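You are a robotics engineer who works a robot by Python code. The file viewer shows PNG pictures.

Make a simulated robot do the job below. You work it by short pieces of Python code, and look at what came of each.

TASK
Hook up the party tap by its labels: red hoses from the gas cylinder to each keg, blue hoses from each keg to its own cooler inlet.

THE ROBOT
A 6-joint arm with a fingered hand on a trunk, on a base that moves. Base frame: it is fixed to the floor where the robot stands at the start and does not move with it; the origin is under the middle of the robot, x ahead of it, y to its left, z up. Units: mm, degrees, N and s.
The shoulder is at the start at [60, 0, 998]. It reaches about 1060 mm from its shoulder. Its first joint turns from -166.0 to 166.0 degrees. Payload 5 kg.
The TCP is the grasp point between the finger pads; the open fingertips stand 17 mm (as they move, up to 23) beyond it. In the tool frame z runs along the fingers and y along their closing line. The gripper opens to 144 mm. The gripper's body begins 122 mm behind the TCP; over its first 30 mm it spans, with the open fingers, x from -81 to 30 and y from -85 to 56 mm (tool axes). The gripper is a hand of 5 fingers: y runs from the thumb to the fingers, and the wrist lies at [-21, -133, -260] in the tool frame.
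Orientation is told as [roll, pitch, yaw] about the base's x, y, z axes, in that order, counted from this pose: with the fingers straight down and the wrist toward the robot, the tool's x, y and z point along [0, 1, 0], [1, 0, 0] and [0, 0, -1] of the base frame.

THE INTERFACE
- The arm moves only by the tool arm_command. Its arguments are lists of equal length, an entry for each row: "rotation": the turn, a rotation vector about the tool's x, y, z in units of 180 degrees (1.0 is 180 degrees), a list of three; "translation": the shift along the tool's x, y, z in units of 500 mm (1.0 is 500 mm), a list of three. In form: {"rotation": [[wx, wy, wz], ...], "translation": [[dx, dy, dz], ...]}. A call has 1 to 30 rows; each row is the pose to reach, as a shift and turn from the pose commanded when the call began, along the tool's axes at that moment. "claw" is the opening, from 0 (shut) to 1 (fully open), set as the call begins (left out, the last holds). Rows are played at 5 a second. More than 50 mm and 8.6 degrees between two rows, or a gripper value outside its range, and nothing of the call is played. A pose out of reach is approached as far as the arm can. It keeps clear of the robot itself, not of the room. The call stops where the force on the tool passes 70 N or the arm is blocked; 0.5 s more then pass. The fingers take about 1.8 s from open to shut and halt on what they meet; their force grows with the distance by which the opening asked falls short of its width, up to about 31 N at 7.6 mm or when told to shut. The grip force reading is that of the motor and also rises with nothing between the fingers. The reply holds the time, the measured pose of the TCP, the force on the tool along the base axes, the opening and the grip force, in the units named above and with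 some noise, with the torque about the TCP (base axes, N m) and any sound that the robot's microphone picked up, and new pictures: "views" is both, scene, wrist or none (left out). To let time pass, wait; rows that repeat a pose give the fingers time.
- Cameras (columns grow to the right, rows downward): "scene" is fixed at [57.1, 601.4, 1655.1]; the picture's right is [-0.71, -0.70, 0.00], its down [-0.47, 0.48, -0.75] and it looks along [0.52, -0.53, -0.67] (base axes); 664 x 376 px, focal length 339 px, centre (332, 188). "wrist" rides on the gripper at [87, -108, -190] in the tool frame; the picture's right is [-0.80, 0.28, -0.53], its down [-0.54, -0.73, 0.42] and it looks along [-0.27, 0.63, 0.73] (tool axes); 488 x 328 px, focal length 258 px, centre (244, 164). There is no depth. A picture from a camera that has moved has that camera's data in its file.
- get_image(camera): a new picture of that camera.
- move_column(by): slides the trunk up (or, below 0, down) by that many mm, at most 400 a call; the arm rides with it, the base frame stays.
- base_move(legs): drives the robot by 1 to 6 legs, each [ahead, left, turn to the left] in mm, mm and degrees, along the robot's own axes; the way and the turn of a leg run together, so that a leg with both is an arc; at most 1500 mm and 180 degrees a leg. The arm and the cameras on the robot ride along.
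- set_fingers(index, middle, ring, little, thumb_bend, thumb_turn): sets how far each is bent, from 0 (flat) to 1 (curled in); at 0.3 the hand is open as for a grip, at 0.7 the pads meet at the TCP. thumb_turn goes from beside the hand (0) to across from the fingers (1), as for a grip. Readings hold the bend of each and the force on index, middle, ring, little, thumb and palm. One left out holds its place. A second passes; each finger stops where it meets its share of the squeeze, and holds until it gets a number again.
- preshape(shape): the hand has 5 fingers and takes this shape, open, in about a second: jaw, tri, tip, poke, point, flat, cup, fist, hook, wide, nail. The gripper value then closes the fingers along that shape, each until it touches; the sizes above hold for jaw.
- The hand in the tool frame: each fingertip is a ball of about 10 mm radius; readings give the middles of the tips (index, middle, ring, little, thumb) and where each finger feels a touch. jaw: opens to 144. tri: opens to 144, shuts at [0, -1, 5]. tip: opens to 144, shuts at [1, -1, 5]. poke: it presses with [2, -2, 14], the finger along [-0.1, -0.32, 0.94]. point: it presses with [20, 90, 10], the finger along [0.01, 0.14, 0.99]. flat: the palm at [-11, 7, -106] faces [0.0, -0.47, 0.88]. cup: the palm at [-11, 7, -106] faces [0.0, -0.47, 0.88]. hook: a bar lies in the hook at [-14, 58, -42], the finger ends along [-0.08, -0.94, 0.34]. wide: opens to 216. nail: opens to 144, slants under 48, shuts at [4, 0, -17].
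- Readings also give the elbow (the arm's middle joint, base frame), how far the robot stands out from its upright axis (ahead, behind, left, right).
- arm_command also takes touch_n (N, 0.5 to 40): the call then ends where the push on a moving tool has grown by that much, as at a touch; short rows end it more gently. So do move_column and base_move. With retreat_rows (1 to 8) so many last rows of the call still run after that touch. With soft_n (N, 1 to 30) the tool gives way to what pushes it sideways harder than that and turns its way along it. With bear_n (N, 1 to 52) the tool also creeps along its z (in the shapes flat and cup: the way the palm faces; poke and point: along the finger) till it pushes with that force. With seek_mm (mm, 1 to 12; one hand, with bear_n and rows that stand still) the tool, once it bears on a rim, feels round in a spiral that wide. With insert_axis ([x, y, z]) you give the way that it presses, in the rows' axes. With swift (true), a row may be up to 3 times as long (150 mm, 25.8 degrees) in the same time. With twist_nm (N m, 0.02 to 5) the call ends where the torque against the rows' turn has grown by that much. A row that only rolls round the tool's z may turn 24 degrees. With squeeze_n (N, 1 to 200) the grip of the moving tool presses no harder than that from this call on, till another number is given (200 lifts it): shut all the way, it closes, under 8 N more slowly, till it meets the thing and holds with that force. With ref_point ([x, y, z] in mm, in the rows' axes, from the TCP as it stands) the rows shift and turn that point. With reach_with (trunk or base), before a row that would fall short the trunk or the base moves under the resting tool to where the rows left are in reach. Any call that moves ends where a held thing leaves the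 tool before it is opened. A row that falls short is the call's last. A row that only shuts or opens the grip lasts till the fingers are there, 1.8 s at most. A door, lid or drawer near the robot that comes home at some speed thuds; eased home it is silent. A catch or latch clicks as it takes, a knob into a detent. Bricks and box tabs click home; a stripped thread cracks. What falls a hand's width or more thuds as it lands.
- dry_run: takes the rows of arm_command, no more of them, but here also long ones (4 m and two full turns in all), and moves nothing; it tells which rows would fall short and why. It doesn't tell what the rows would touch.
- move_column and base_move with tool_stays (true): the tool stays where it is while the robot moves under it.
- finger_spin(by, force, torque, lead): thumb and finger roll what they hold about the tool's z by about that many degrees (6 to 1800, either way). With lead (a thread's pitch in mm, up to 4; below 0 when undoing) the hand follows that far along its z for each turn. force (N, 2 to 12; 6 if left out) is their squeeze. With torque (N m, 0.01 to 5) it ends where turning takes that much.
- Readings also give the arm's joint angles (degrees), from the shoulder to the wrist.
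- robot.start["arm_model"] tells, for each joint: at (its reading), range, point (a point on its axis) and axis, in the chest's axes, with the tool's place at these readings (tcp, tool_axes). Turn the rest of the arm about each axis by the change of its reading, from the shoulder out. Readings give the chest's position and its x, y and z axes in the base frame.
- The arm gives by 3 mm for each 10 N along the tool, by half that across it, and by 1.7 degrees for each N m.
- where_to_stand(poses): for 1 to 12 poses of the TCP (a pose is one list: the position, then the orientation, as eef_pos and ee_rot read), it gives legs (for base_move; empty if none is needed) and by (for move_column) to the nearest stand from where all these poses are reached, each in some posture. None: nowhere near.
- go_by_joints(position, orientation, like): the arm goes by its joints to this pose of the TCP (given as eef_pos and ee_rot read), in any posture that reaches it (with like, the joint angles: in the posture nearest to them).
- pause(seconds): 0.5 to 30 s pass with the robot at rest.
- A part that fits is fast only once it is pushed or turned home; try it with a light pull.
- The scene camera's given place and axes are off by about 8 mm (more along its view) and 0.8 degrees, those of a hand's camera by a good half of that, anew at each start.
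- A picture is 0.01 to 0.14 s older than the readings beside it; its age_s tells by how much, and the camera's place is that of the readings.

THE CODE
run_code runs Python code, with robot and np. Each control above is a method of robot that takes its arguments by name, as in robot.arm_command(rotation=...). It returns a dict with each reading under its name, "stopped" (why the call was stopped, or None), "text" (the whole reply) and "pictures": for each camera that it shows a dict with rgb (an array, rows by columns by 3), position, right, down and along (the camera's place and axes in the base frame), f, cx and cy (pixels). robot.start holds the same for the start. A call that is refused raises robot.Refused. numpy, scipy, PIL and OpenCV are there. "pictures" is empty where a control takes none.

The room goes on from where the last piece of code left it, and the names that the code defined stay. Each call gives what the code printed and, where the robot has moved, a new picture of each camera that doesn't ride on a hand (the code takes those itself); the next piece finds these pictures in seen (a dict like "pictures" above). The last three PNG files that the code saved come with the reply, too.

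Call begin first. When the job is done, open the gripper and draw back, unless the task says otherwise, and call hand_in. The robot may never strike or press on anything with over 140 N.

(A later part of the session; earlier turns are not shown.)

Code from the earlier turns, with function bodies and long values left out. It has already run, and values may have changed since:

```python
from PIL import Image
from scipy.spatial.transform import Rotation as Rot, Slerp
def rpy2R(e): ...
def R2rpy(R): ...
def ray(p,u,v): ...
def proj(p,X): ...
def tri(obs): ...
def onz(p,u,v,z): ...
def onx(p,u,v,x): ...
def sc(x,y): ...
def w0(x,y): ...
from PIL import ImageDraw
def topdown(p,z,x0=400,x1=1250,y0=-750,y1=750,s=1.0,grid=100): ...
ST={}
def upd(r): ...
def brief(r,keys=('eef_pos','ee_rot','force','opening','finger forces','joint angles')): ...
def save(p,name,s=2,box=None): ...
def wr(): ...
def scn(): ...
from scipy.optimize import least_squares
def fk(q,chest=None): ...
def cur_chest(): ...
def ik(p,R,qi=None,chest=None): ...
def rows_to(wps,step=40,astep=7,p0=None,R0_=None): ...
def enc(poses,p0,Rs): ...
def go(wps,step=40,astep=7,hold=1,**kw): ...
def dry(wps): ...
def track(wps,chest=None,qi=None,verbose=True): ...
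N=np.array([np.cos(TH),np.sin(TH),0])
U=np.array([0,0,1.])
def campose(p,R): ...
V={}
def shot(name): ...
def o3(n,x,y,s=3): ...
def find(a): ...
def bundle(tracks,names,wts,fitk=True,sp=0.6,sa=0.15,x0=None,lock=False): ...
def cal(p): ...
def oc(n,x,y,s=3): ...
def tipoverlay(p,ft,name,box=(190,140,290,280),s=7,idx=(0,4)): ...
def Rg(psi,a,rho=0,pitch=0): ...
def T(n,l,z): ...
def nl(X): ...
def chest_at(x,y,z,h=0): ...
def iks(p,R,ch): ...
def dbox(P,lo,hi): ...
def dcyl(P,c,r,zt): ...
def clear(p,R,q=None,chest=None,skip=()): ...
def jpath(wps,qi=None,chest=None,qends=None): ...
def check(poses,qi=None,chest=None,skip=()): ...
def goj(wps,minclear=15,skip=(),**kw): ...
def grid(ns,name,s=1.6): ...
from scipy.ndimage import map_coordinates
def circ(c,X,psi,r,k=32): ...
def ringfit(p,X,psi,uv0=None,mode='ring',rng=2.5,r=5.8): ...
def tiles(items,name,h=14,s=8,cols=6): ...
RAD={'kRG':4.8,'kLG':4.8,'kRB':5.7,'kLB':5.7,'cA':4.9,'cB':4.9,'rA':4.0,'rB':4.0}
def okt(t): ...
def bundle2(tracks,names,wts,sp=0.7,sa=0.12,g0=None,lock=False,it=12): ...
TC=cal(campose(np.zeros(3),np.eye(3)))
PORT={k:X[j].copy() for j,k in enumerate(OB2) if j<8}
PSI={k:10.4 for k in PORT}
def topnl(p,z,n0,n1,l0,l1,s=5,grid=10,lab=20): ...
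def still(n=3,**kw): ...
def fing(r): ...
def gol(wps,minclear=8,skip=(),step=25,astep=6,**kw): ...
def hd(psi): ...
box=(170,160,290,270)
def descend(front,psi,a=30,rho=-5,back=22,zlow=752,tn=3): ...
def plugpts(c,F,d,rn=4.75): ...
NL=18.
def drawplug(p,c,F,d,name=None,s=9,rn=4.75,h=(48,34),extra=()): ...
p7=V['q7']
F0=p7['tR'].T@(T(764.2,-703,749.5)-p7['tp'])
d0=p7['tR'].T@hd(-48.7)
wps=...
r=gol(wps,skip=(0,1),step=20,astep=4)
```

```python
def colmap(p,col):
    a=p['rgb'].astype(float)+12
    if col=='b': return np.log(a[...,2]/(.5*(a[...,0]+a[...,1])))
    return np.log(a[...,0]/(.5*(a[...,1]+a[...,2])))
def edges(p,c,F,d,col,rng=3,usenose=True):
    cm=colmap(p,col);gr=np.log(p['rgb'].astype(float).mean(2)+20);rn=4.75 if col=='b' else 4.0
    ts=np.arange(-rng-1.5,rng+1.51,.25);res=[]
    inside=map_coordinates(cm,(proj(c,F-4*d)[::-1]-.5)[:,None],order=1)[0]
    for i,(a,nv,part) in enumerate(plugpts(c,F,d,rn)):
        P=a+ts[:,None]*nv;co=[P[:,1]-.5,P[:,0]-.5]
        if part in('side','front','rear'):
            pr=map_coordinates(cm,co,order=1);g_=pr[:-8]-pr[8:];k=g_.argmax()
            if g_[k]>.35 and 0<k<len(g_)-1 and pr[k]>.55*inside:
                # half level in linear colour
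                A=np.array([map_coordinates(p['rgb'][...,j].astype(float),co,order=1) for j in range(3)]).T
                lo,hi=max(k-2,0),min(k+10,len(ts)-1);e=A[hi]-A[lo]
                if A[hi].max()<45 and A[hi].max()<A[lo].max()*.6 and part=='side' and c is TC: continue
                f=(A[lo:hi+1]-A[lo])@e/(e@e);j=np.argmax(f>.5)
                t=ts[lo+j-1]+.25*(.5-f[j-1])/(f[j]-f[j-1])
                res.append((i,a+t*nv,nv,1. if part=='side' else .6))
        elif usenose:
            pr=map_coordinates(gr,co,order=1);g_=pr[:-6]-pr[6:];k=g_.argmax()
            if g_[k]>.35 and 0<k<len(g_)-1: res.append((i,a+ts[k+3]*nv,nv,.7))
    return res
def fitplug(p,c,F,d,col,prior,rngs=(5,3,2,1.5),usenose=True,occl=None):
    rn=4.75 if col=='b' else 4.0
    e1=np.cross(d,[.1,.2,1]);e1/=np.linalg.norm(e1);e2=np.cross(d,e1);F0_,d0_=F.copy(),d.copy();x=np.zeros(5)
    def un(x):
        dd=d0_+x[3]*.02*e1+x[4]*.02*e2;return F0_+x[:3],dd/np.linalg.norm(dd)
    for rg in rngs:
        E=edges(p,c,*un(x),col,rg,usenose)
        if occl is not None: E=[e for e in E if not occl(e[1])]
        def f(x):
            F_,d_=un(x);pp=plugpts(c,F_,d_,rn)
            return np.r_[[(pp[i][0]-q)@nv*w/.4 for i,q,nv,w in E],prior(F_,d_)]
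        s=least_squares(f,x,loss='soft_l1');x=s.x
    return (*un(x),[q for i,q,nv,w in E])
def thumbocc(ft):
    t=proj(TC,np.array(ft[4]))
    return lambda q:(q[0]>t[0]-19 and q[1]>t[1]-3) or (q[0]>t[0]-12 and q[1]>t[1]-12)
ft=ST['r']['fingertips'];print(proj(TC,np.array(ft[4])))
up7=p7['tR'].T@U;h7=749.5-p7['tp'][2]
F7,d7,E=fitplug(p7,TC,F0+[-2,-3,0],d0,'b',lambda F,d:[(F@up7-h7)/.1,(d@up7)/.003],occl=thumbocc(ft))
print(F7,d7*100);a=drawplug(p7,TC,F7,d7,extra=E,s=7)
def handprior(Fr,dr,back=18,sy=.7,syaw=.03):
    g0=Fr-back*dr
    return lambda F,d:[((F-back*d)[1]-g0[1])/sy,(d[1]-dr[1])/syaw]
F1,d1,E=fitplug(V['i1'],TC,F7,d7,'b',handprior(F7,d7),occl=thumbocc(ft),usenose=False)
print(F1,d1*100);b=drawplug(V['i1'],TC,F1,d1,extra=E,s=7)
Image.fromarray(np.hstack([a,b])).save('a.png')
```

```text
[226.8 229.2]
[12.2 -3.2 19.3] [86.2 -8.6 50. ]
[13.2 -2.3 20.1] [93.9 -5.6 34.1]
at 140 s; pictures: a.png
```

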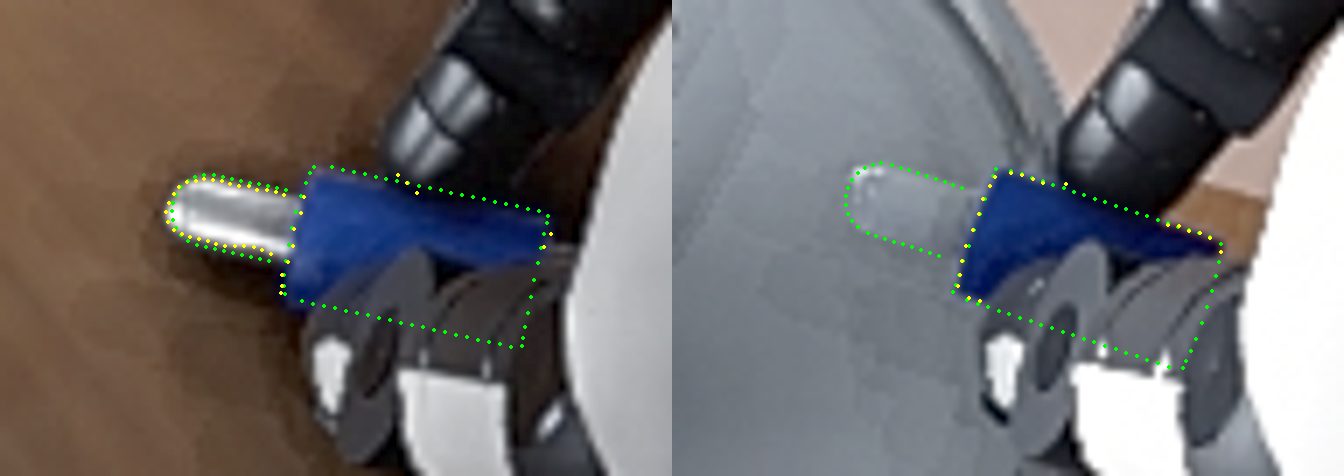

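```python
def alignR(R,d,n):
    a=R@d;ax=np.cross(a,n);return Rot.from_rotvec(ax/np.linalg.norm(ax)*np.arcsin(np.linalg.norm(ax))).as_matrix()@R
def portpose(k,F,d,gap,rho=0,a=30,off=np.zeros(3)):
    n=hd(PSI[k]);R=alignR(Rg(PSI[k],a,rho),d,n)
    return PORT[k]+off-gap*n-R@(F+NL*d),R
def portview(k,F,d,name,col='b',E=()):
    p=shot('pv');c=cal(p);rn=4.75 if col=='b' else 4.
    # ring as seen, and as predicted, in this picture
    uv,A,s_=ringfit(p,PORT[k],PSI[k],None,'ring' if k[0]=='k' else 'dark',rng=3,r=RAD[k])
    print('ring seen',uv,'pred',proj(c,PORT[k]),'score %.2f'%s_)
    n=hd(PSI[k]);X=ST['p']+ST['R']@(F+NL*d);dw=ST['R']@d
    e=X-PORT[k];s=np.cross(U,n);print('tip rel port (n,left,up)',np.array([e@n,e@s,e[2]]),'axis err deg (left,up)',np.degrees([dw@s,dw[2]]))
    drawplug(p,TC,F,d,name,s=10,rn=rn,h=(60,40),extra=list(A[::2])+[uv]+list(E))
    return p,uv
F1,d1,E=fitplug(V['i1'],TC,F7,d7,'b',handprior(F7,np.array([.9,-.03,.42]),sy=.5,syaw=.02),occl=thumbocc(ft),usenose=False);print(F1,d1*100)
r=gol([portpose('kRB',F1,d1,8)],skip=(0,1),step=10,astep=3,hold=4);brief(r);fing(r)
p,uv=portview('kRB',F1,d1,'a.png')
```

```text
[13.  -2.8 19.3] [91.6 -2.4 39.9]
rows 4 end q [ 10.9  35.3   0.   56.7 -51.4  68.1  69.7] err 0.0 jump 6 minq6 56 clear (48, 'cplR', 'idxPIP', 3)
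stopped: None | eef_pos=[1002.2, -494.4, 1068.8] ee_rot=[23.6, -0.1, -80.9] force=[0.3, 0.5, -0.5] opening=5.7 finger forces=[11.8, 0.1, 0.0, 0.1, 11.1, 0.0] joint angles=[10.9, 35.3, 0.0, 56.5, -51.4, 68.2, 69.4]
tips [2.4, 10.3, 6.1] [1.1, -17.5, 3.9] touch [[1.0, 5.5, 7.7], None, None, None, [-0.4, -9.4, 7.6]] F [11.8, 0.1, 0.0, 0.1, 11.1, 0.0] open 5.7 sound None
ring seen [187.8 204.4] pred [186.9 205.1] score 0.06
tip rel port (n,left,up) [-7.7 -0.2  0.4] axis err deg (left,up) [0.1 0. ]
at 142 s; pictures: scene, a.png
```

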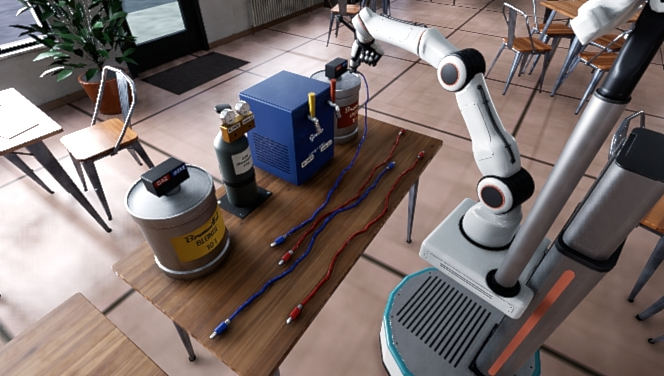

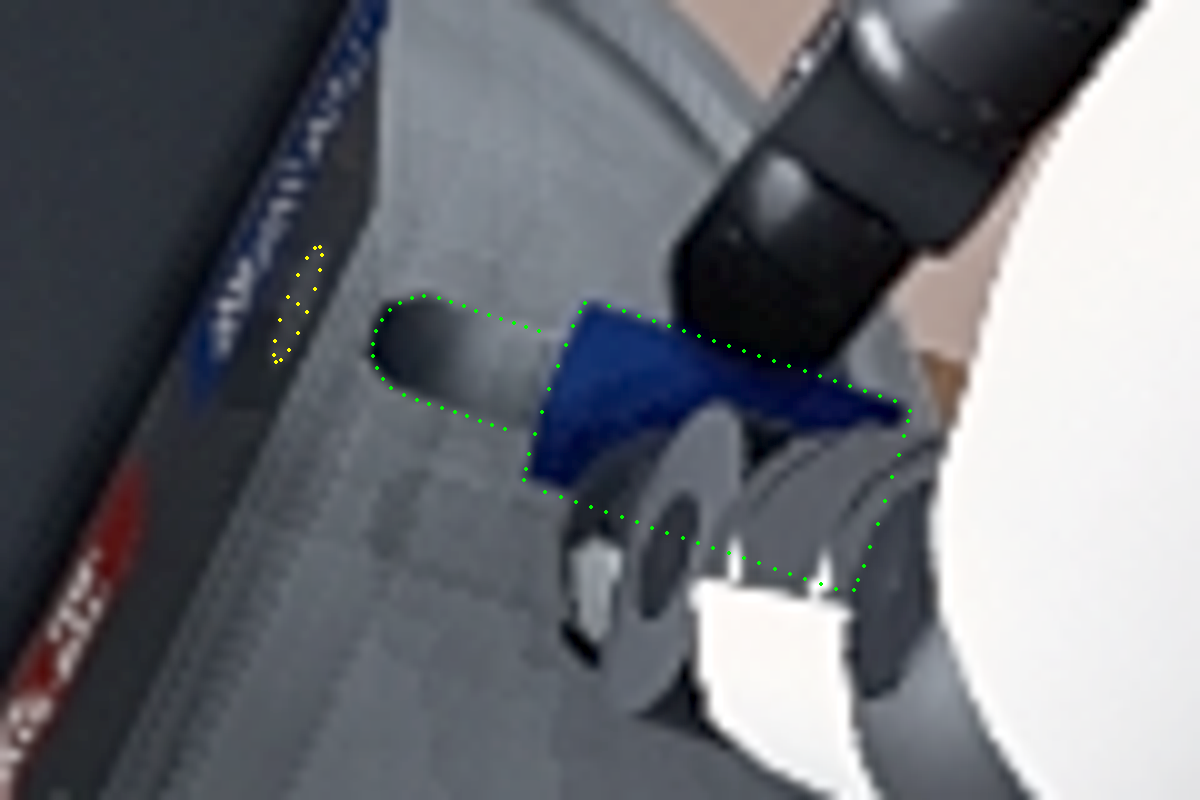

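```python
def push(k,dist,tn=4,step=1.5,**kw):
    n=hd(PSI[k]);p0=ST['p'].copy()
    r=go([(p0+dist*n,ST['R'])],step=step,hold=0,touch_n=tn,**kw)
    f=np.array(r['force']);s=np.cross(U,n)
    print('moved %.1f'%((ST['p']-p0)@n),'F(n,l,u)',np.array([f@n,f@s,f[2]]),'stopped',r['stopped']);fing(r)
    for ln in r['text'].split('\n'):
        if 'sound' in ln or 'click' in ln: print('>>',ln)
    return r
r=push('kRB',20,tn=4)
p,uv=portview('kRB',F1,d1,'a.png')
```

```text
moved 14.4 F(n,l,u) [ 0.9 -0.7  0.6] stopped stopped in row 12: the held thing left the tool; the commanded pose is now the measured one
tips [1.5, 7.8, 5.3] [-0.1, -12.4, 5.4] touch None F [0.0, 0.0, 0.0, 0.0, 0.0, 0.0] open 0.0 sound None
ring seen [199.7 208.3] pred [201.9 209.8] score 0.06
tip rel port (n,left,up) [ 6.7 -1.   1.6] axis err deg (left,up) [ 0.1 -0.1]
at 145 s; pictures: scene, a.png
```

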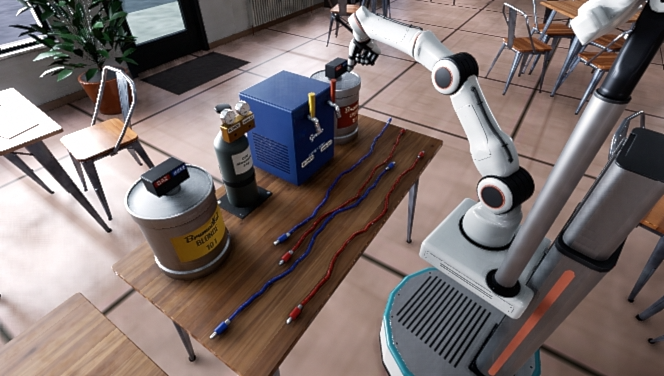

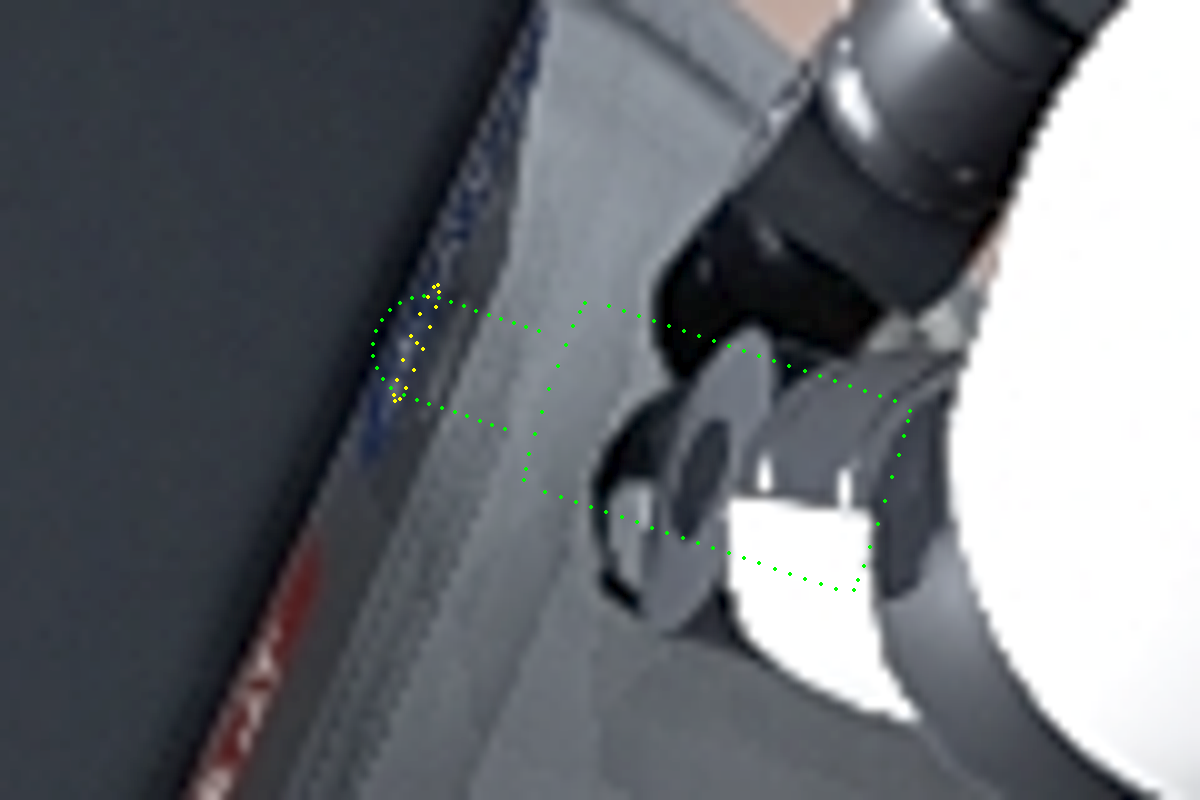

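```python
r=gol([(ST['p']-70*N+20*U,ST['R'])],skip=(0,1),claw=0.3);brief(r)
r=goj([(T(720,-720,1050),Rg(60,10)),(T(700,-790,850),Rg(100,0))],claw=0.3);brief(r);shot('q1')
save(V['q1'],'a.png',2.5);topnl(cal(V['q1']),749.5,640,820,-880,-650,s=6).save('b.png')
```

```text
rows 3 end q [ 12.8  25.2   0.   68.9 -50.   64.8  69.9] err 0.0 jump 7 minq6 65 clear (59, 'cplR', 'idxPIP', 0)
stopped: None | eef_pos=[947.1, -503.2, 1090.1] ee_rot=[23.4, 0.0, -80.9] force=[-0.1, -0.3, -0.3] opening=42.8 finger forces=[0.0, 0.0, 0.0, 0.0, 0.0, 0.0] joint angles=[12.8, 24.9, 0.0, 69.4, -50.1, 64.5, 70.3]
rows 21 end q [ 42.7  40.9   0.   74.2  25.3  56.  -90.6] err 0.0 jump 9 minq6 52 clear (58, 'kegR', 'th', 0)
stopped: None | eef_pos=[826.7, -658.7, 850.5] ee_rot=[0.1, 0.0, 10.1] force=[-0.7, -0.6, 1.1] opening=42.8 finger forces=[0.0, 0.0, 0.0, 0.1, 0.0, 0.0] joint angles=[42.8, 41.1, 0.0, 73.8, 25.0, 56.4, -90.7]
at 151 s; pictures: scene, a.png, b.png
```

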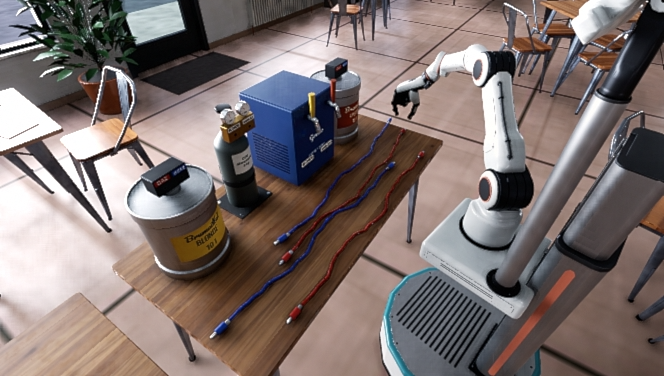

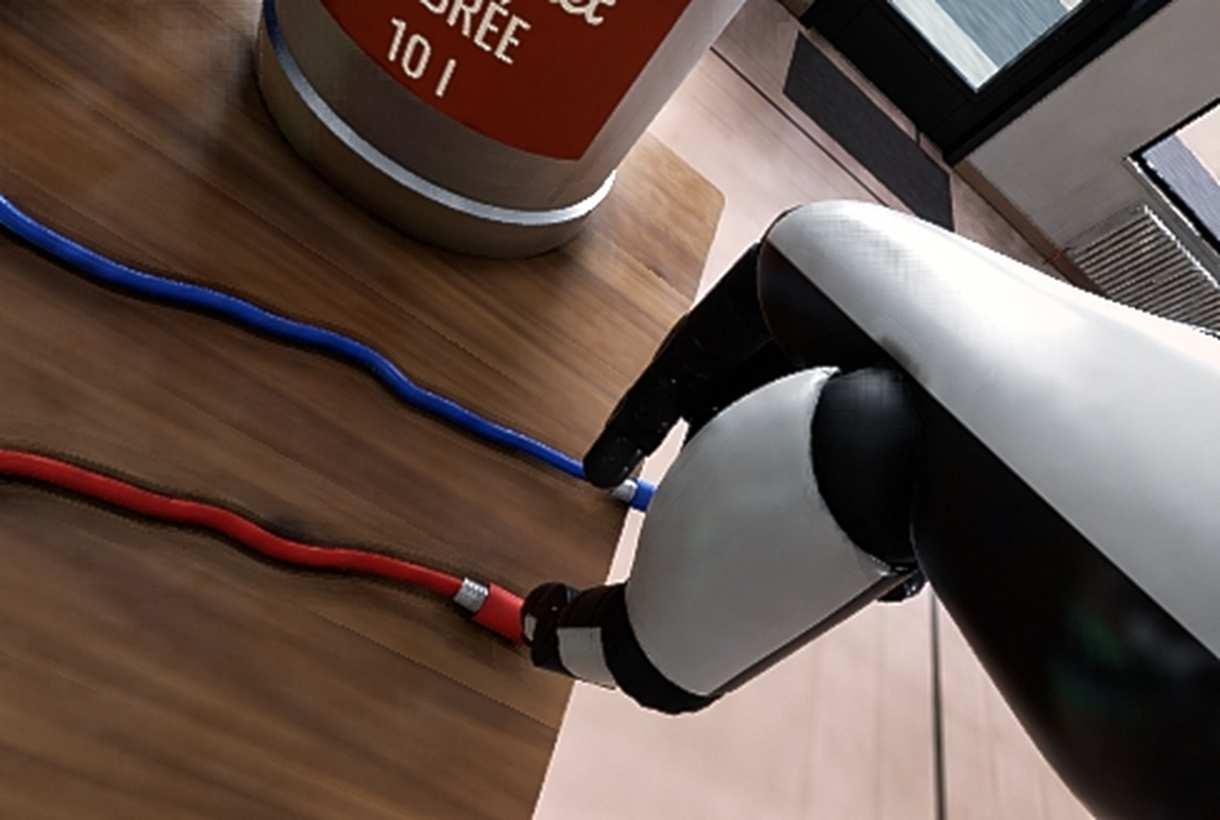

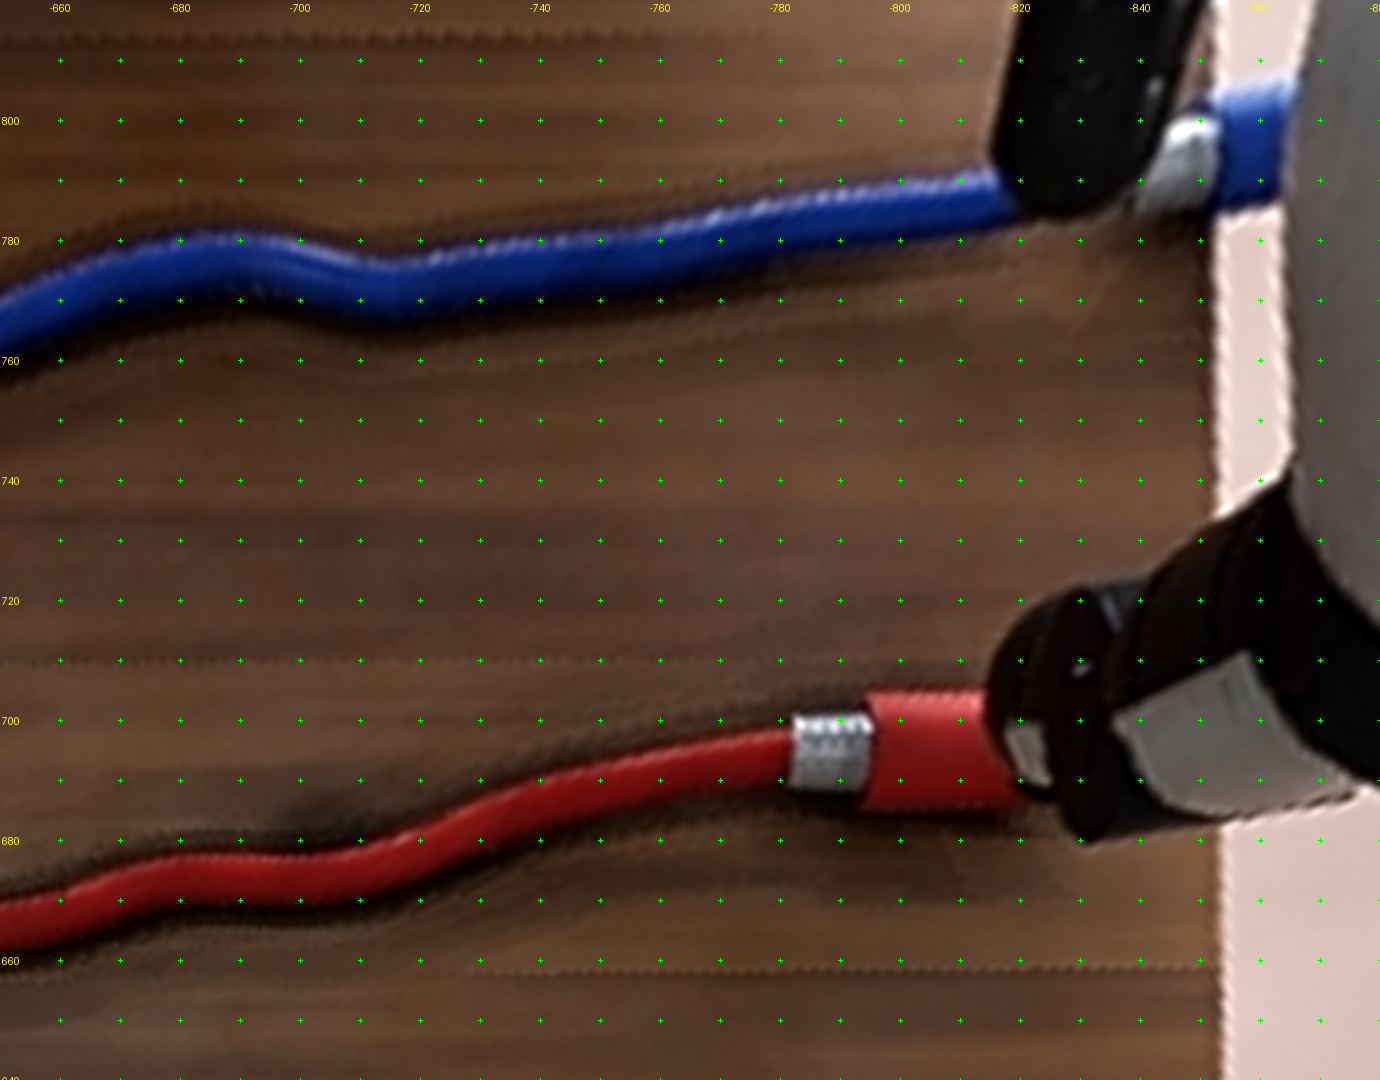

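```python
r=goj([(T(740,-900,830),Rg(100,0))]);brief(r);shot('e1')
r=goj([(T(740,-900,815),Rg(75,25,20))]);brief(r);shot('e2')
save(V['e1'],'a.png',3);save(V['e2'],'b.png',3)
```

```text
rows 7 end q [ 45.4  72.6   0.   20.6  10.   79.4 -85.5] err 0.0 jump 16 minq6 59 clear (83, 'table', 'th', 4)
stopped: None | eef_pos=[885.2, -757.5, 828.1] ee_rot=[-0.1, 0.0, 9.9] force=[0.6, 0.7, -0.3] opening=42.8 finger forces=[0.1, 0.0, 0.1, 0.1, 0.0, 0.1] joint angles=[45.2, 71.5, 0.0, 22.7, 10.5, 77.9, -85.2]
rows 7 end q [ 52.8  62.6   0.   54.4  57.1  61.8 -93.8] err 0.0 jump 7 minq6 62 clear (66, 'table', 'th', 6)
stopped: None | eef_pos=[885.6, -756.7, 817.6] ee_rot=[25.0, -19.8, -15.1] force=[-0.9, 0.1, 0.5] opening=42.8 finger forces=[0.0, 0.0, 0.2, 0.1, 0.1, 0.1] joint angles=[52.6, 62.3, 0.0, 54.5, 56.9, 61.5, -93.2]
at 156 s; pictures: scene, a.png, b.png
```

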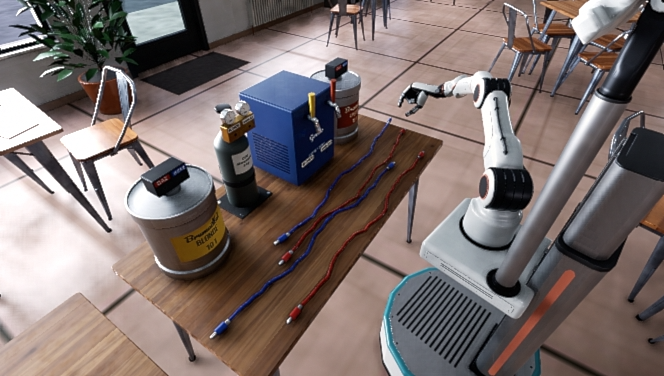

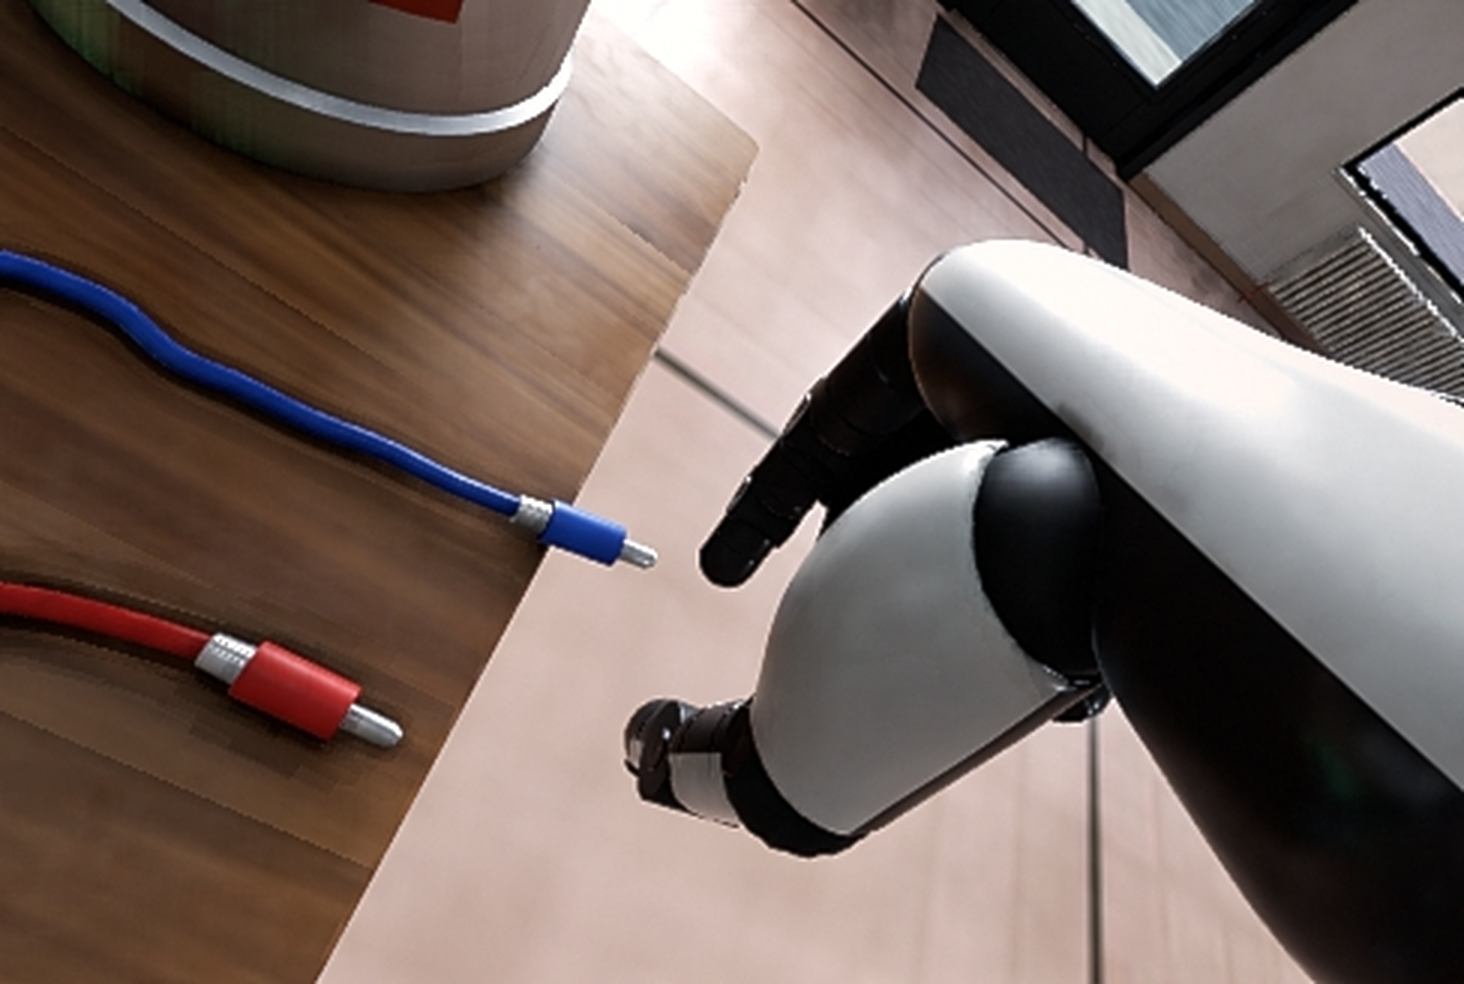

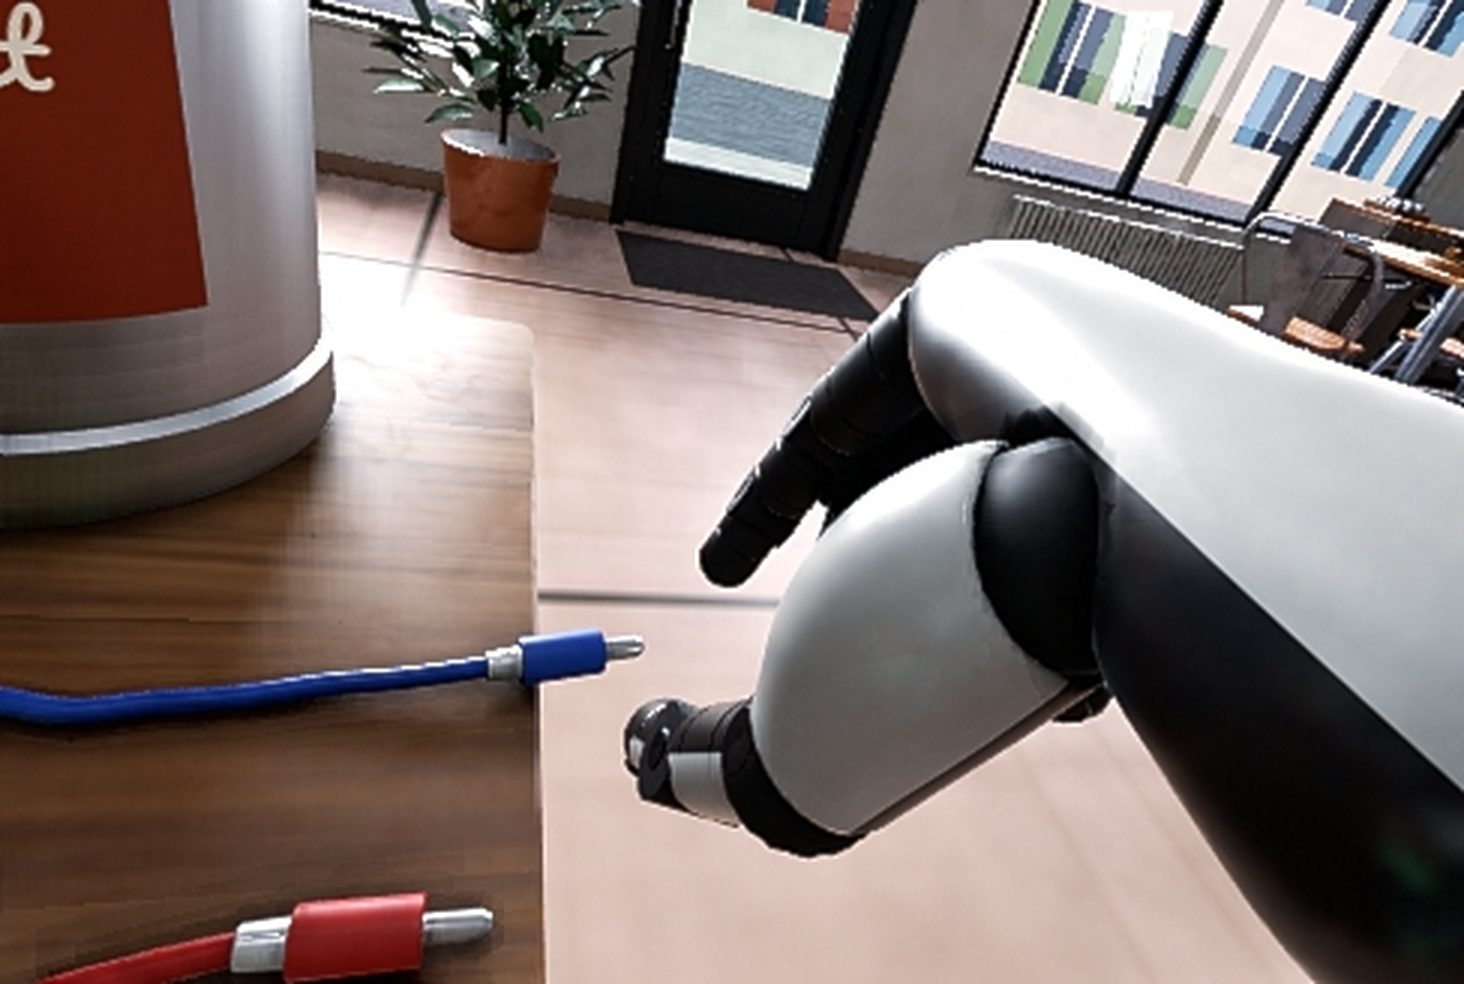

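```python
r=upd(robot.preshape(shape='nail'));r=still(4,claw=0.22);fing(r)
GP=np.array([3.5,0,-17.5])
def gp(X,R): return (X-R@GP,R)
r=goj([gp(T(610,-760,830),Rg(100,25))]);brief(r)
for a in (25,):
    R=Rg(100,a)
    r=gol([gp(T(610,-760,775),R)],skip=(0,1,3,4,5),minclear=0);
    r=go([gp(T(610,-760,745),R)],step=2,touch_n=3,hold=0)
    r=go([(ST['p']-U*1.0,ST['R'])],step=1,hold=2);brief(r);fing(r);print(a,nl(ST['p']+ST['R']@GP))
save(scn(),'b.png',8,(350,80,470,180));shot('t2');save(V['t2'],'a.png',2.5)
```

```text
tips [3.4, 26.3, -16.5] [2.7, -27.8, -18.0] touch None F [0.0, 0.0, 0.1, 0.1, 0.1, 0.0] open 31.8 sound None
rows 6 end q [ 52.9  48.    0.   72.4  23.6  82.7 -99.4] err 0.0 jump 6 minq6 65 clear (57, 'table', 'th', 1)
stopped: None | eef_pos=[731.8, -639.8, 811.3] ee_rot=[24.8, -0.6, 9.8] force=[-0.4, 0.9, -0.6] opening=31.4 finger forces=[0.0, 0.1, 0.0, 0.1, 0.1, 0.0] joint angles=[53.0, 48.0, 0.0, 72.8, 24.5, 82.1, -100.1]
rows 3 end q [  52.9   52.8    0.    72.5   26.5   78.6 -101.8] err 0.0 jump 2 minq6 79 clear (43, 'table', 'thIP', 2)
stopped: None | eef_pos=[730.8, -638.3, 735.5] ee_rot=[25.1, 0.2, 10.3] force=[-0.4, 0.0, 2.2] opening=32.0 finger forces=[0.3, 0.0, 0.1, 0.0, 0.6, 0.1] joint angles=[52.8, 55.2, 0.0, 71.6, 27.0, 77.7, -102.6]
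tips [3.4, 26.3, -16.5] [2.4, -27.2, -18.3] touch [[-3.2, 18.5, -7.4], None, None, None, [-2.6, -17.9, -6.4]] F [0.3, 0.0, 0.1, 0.0, 0.6, 0.1] open 32.0 sound None
25 [ 608.9 -759.8  752.8]
at 167 s; pictures: scene, b.png, a.png
```

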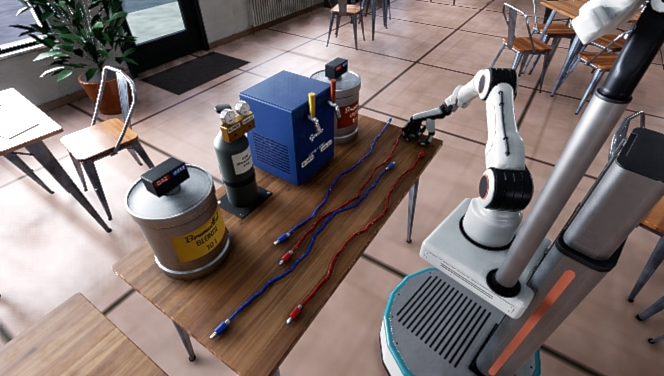

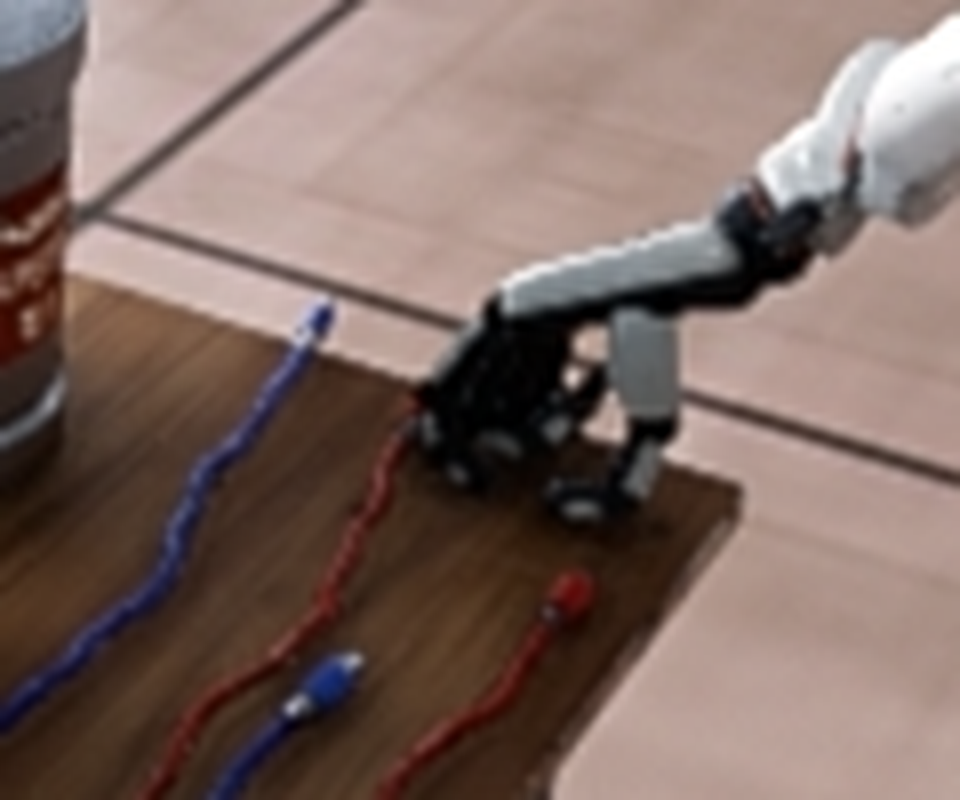

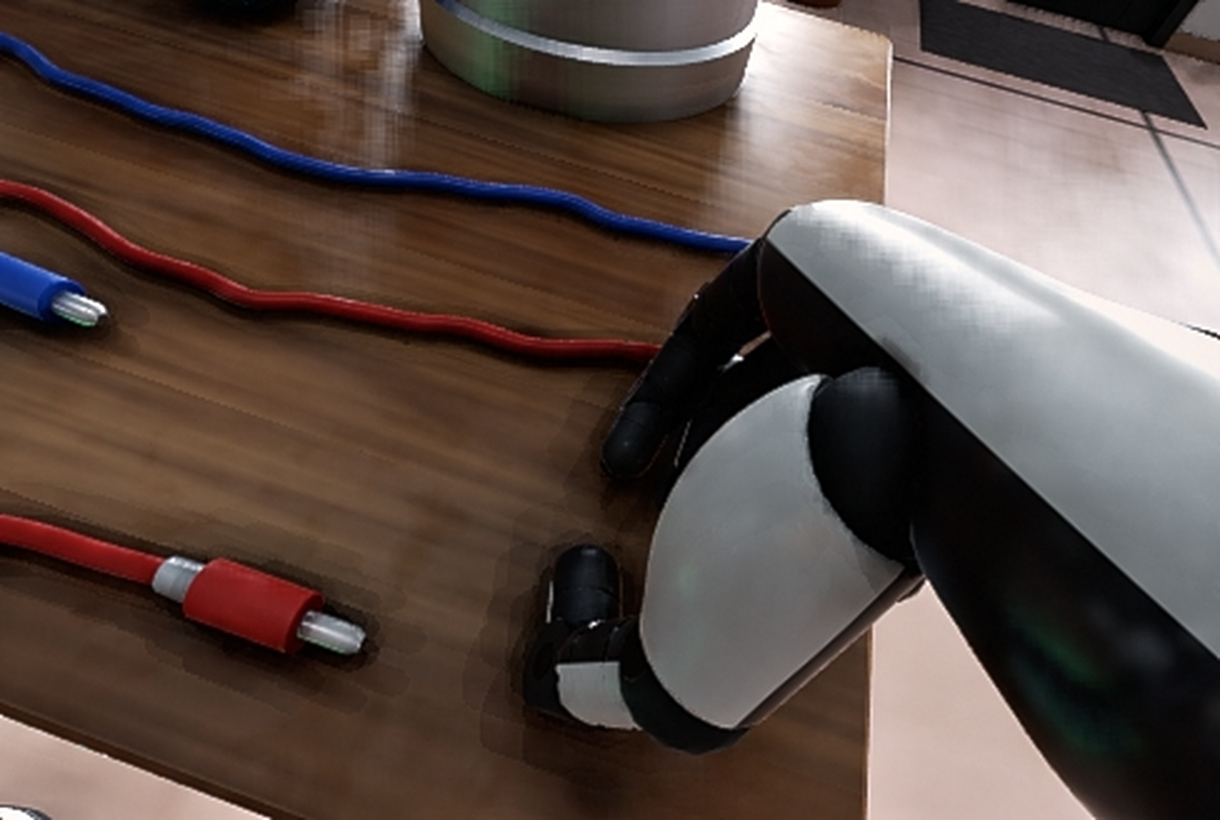

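```python
def fitflat(p,n_,l_,psi,col,name=None):
    c=cal(p);F,d,E=fitplug(p,c,T(n_,l_,749.5),hd(psi),col,lambda F,d:[(F[2]-749.5)/.05,d[2]/.002],rngs=(6,4,2,1.5))
    if name: drawplug(p,c,F,d,name,rn=4.75 if col=='b' else 4,extra=E,s=7)
    psi=np.degrees(np.arctan2(d[1],d[0]));print('front',nl(F),'psi %.1f'%psi,len(E));return F,psi
Fr,ps=fitflat(V['e1'],695,-826,-79,'r','a.png')
def ndesc(X,psi,a=25,rho=0,tn=2.5,minclear=8):
    R=Rg(psi,a,rho);X=X.copy();X[2]=780
    r=gol([gp(X,R)],skip=(0,1,3,4,5,8),hold=3,minclear=minclear)
    X[2]=746
    r=gol([gp(X,R)],skip=(0,1,2,3,4,5,8),step=2.5,touch_n=tn,hold=0,minclear=minclear);brief(r);fing(r);print('at',nl(ST['p']+ST['R']@GP),'want',nl(X))
    return r
r=go([(ST['p']+U*40,ST['R'])],step=15)
r=ndesc(Fr-14*hd(ps),ps+180)
r=still(3,claw=0,squeeze_n=12);brief(r);fing(r);shot('n1')
r=go([(ST['p']+U*10,ST['R'])],step=4,hold=2);fing(r);shot('n2')
r=still(6,claw=0,squeeze_n=20);fing(r);shot('n3')
r=still(6,claw=0,squeeze_n=30);fing(r);r=still(10);fing(r);shot('n4')
box=(190,150,300,250)
ims=[np.array(save(V[n],'tmp.jpg',6,box)) for n in('n1','n2','n3','n4')]
Image.fromarray((255*(np.vstack([np.hstack(ims[:2]),np.hstack(ims[2:])])/255.)**.7).astype('u1')).save('b.png')
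```

```text
front [ 695.6 -825.   749.5] psi -79.4 88
rows 5 end q [ 48.8  72.    0.   35.8  18.4  90.8 -90.7] err 0.0 jump 10 minq6 82 clear (54, 'table', 'idxPIP', 4)
rows 4 end q [ 48.8  75.1   0.   34.8  19.5  88.9 -91.6] err 0.0 jump 1 minq6 89 clear (51, 'table', 'palm', 3)
stopped: stopped in row 13: the force on the tool changed by as much as was asked; the commanded pose now lies on the row's line, as far along as the tool got | eef_pos=[824.9, -672.8, 735.6] ee_rot=[24.9, 0.1, 10.4] force=[-0.3, -0.7, 1.3] opening=32.0 finger forces=[0.9, 0.1, 0.0, 0.0, 0.4, 0.0] joint angles=[48.7, 74.3, 0.0, 35.5, 19.5, 88.8, -91.2]
tips [3.4, 26.3, -16.5] [2.4, -27.2, -18.3] touch [[-2.3, 18.8, -7.5], None, None, None, [-2.2, -19.5, -7.3]] F [0.9, 0.1, 0.0, 0.0, 0.4, 0.0] open 32.0 sound None
at [ 695.6 -810.   752.9] want [ 695.4 -811.   746. ]
stopped: None | eef_pos=[824.7, -672.4, 734.3] ee_rot=[24.9, 0.1, 10.4] force=[0.0, -0.4, 0.9] opening=15.2 finger forces=[1.2, 0.0, 0.0, 0.0, 1.7, 0.1] joint angles=[48.7, 74.0, 0.0, 36.0, 19.6, 88.6, -91.3]
tips [4.3, 16.9, -16.2] [3.3, -18.3, -18.3] touch [[3.6, 8.5, -15.9], None, None, None, [1.6, -12.2, -13.0]] F [1.2, 0.0, 0.0, 0.0, 1.7, 0.1] open 15.2 sound None
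tips [3.9, 15.5, -16.5] [3.3, -18.3, -18.3] touch [[4.5, 7.2, -15.5], None, None, None, [1.9, -9.1, -18.7]] F [4.2, 0.0, 0.1, 0.0, 4.1, 0.0] open 12.6 sound None
tips [3.9, 15.5, -16.5] [2.2, -18.3, -17.8] touch [[3.6, 7.9, -15.9], None, None, None, [3.0, -9.6, -17.4]] F [7.6, 0.0, 0.0, 0.0, 7.6, 0.1] open 12.1 sound None
tips [4.8, 15.1, -15.8] [2.8, -17.0, -18.1] touch [[3.9, 7.6, -15.5], None, None, None, [2.6, -9.1, -17.4]] F [11.7, 0.0, 0.0, 0.1, 11.6, 0.1] open 11.4 sound None
tips [4.8, 15.1, -15.8] [2.8, -17.0, -18.1] touch [[4.4, 8.3, -16.5], None, None, None, [3.1, -8.4, -17.7]] F [11.7, 0.0, 0.0, 0.0, 11.7, 0.1] open 11.4 sound None
at 180 s; pictures: scene, a.png, b.png
```

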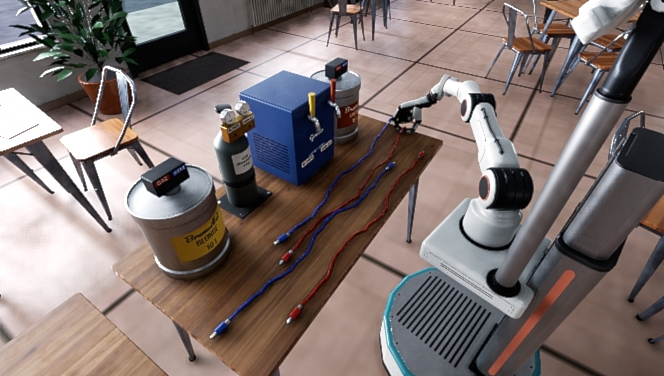

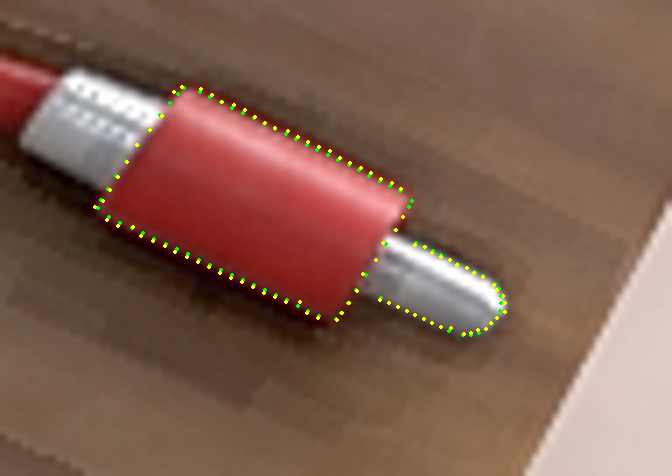

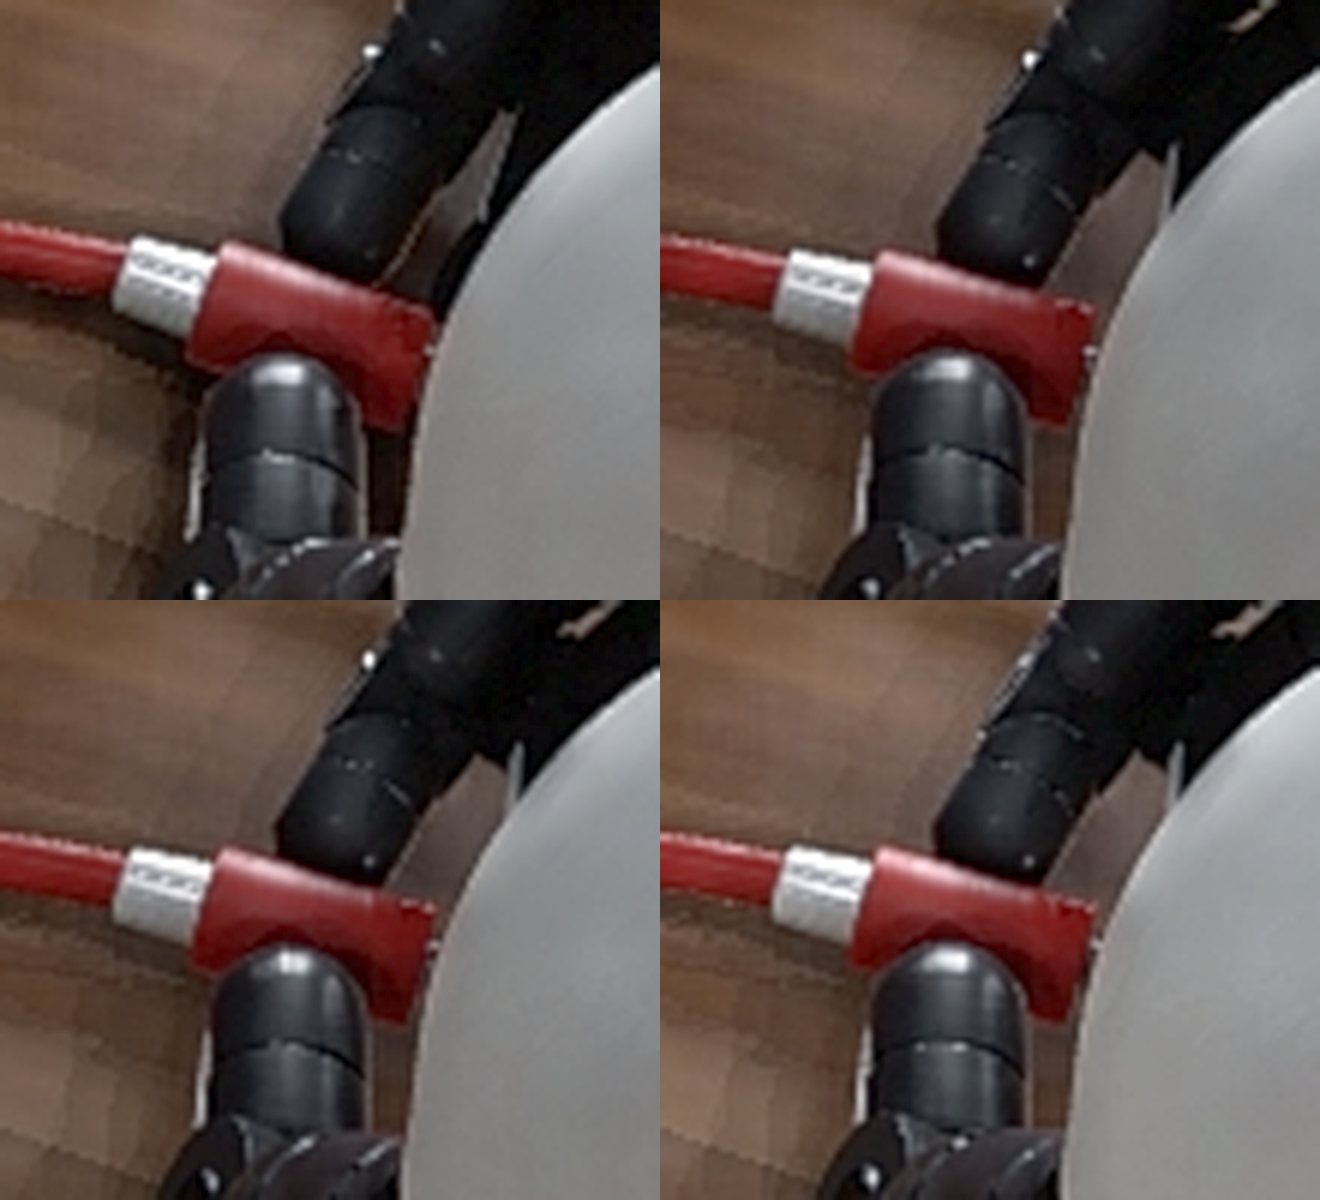

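```python
SK=(0,1,2,3,4,5,8)
def place(X,R,wps=(),open_=0.22):
    X=X.copy();X[2]=762
    r=gol(list(wps)+[gp(X,R)],skip=SK,step=15,astep=5)
    X[2]=748
    r=gol([gp(X,R)],skip=SK,step=2.5,touch_n=2,hold=0);print('down at',nl(ST['p']+ST['R']@GP))
    r=still(4,claw=open_);fing(r)
    r=gol([(ST['p']+U*45,ST['R'])],skip=SK,step=12)
    return r
place(T(618,-795,0),Rg(90,20),[gp(T(660,-805,768),Rg(95,22))])
c1,c2=cal(V['e1']),cal(V['e2'])
Fb=tri([(c1,620/3,546/3),(c2,604/3,651/3)]);Rb=tri([(c1,548/3,520/3),(c2,522/3,660/3)]);print(nl(Fb[0]),nl(Rb[0]),Fb[1],Rb[1])
Fb,psb=fitflat(V['e1'],797,-876,-74,'b','a.png')
```

```text
rows 6 end q [ 53.2  51.2   0.   75.8  33.9  65.1 -95.6] err 0.0 jump 10 minq6 65 clear (67, 'table', 'palm', 5)
rows 2 end q [ 53.2  52.6   0.   75.5  34.7  64.2 -96.4] err 0.0 jump 1 minq6 64 clear (53, 'table', 'palm', 1)
down at [ 617.4 -797.3  751.8]
tips [3.1, 26.3, -16.4] [2.9, -28.0, -18.2] touch None F [0.1, 0.1, 0.0, 0.0, 0.3, 0.0] open 32.8 sound None
rows 4 end q [ 53.3  48.    0.   76.1  32.1  67.3 -94. ] err 0.0 jump 1 minq6 65 clear (69, 'table', 'palm', 0)
[ 804.9 -882.8  744. ] [ 793.8 -850.1  749.9] [[0.4, 0.2], [-0.5, 0.1]] [[0.3, 0.1], [-0.4, 0.1]]
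front [ 795.7 -880.4  749.5] psi -76.0 35
at 187 s; pictures: scene, a.png
```

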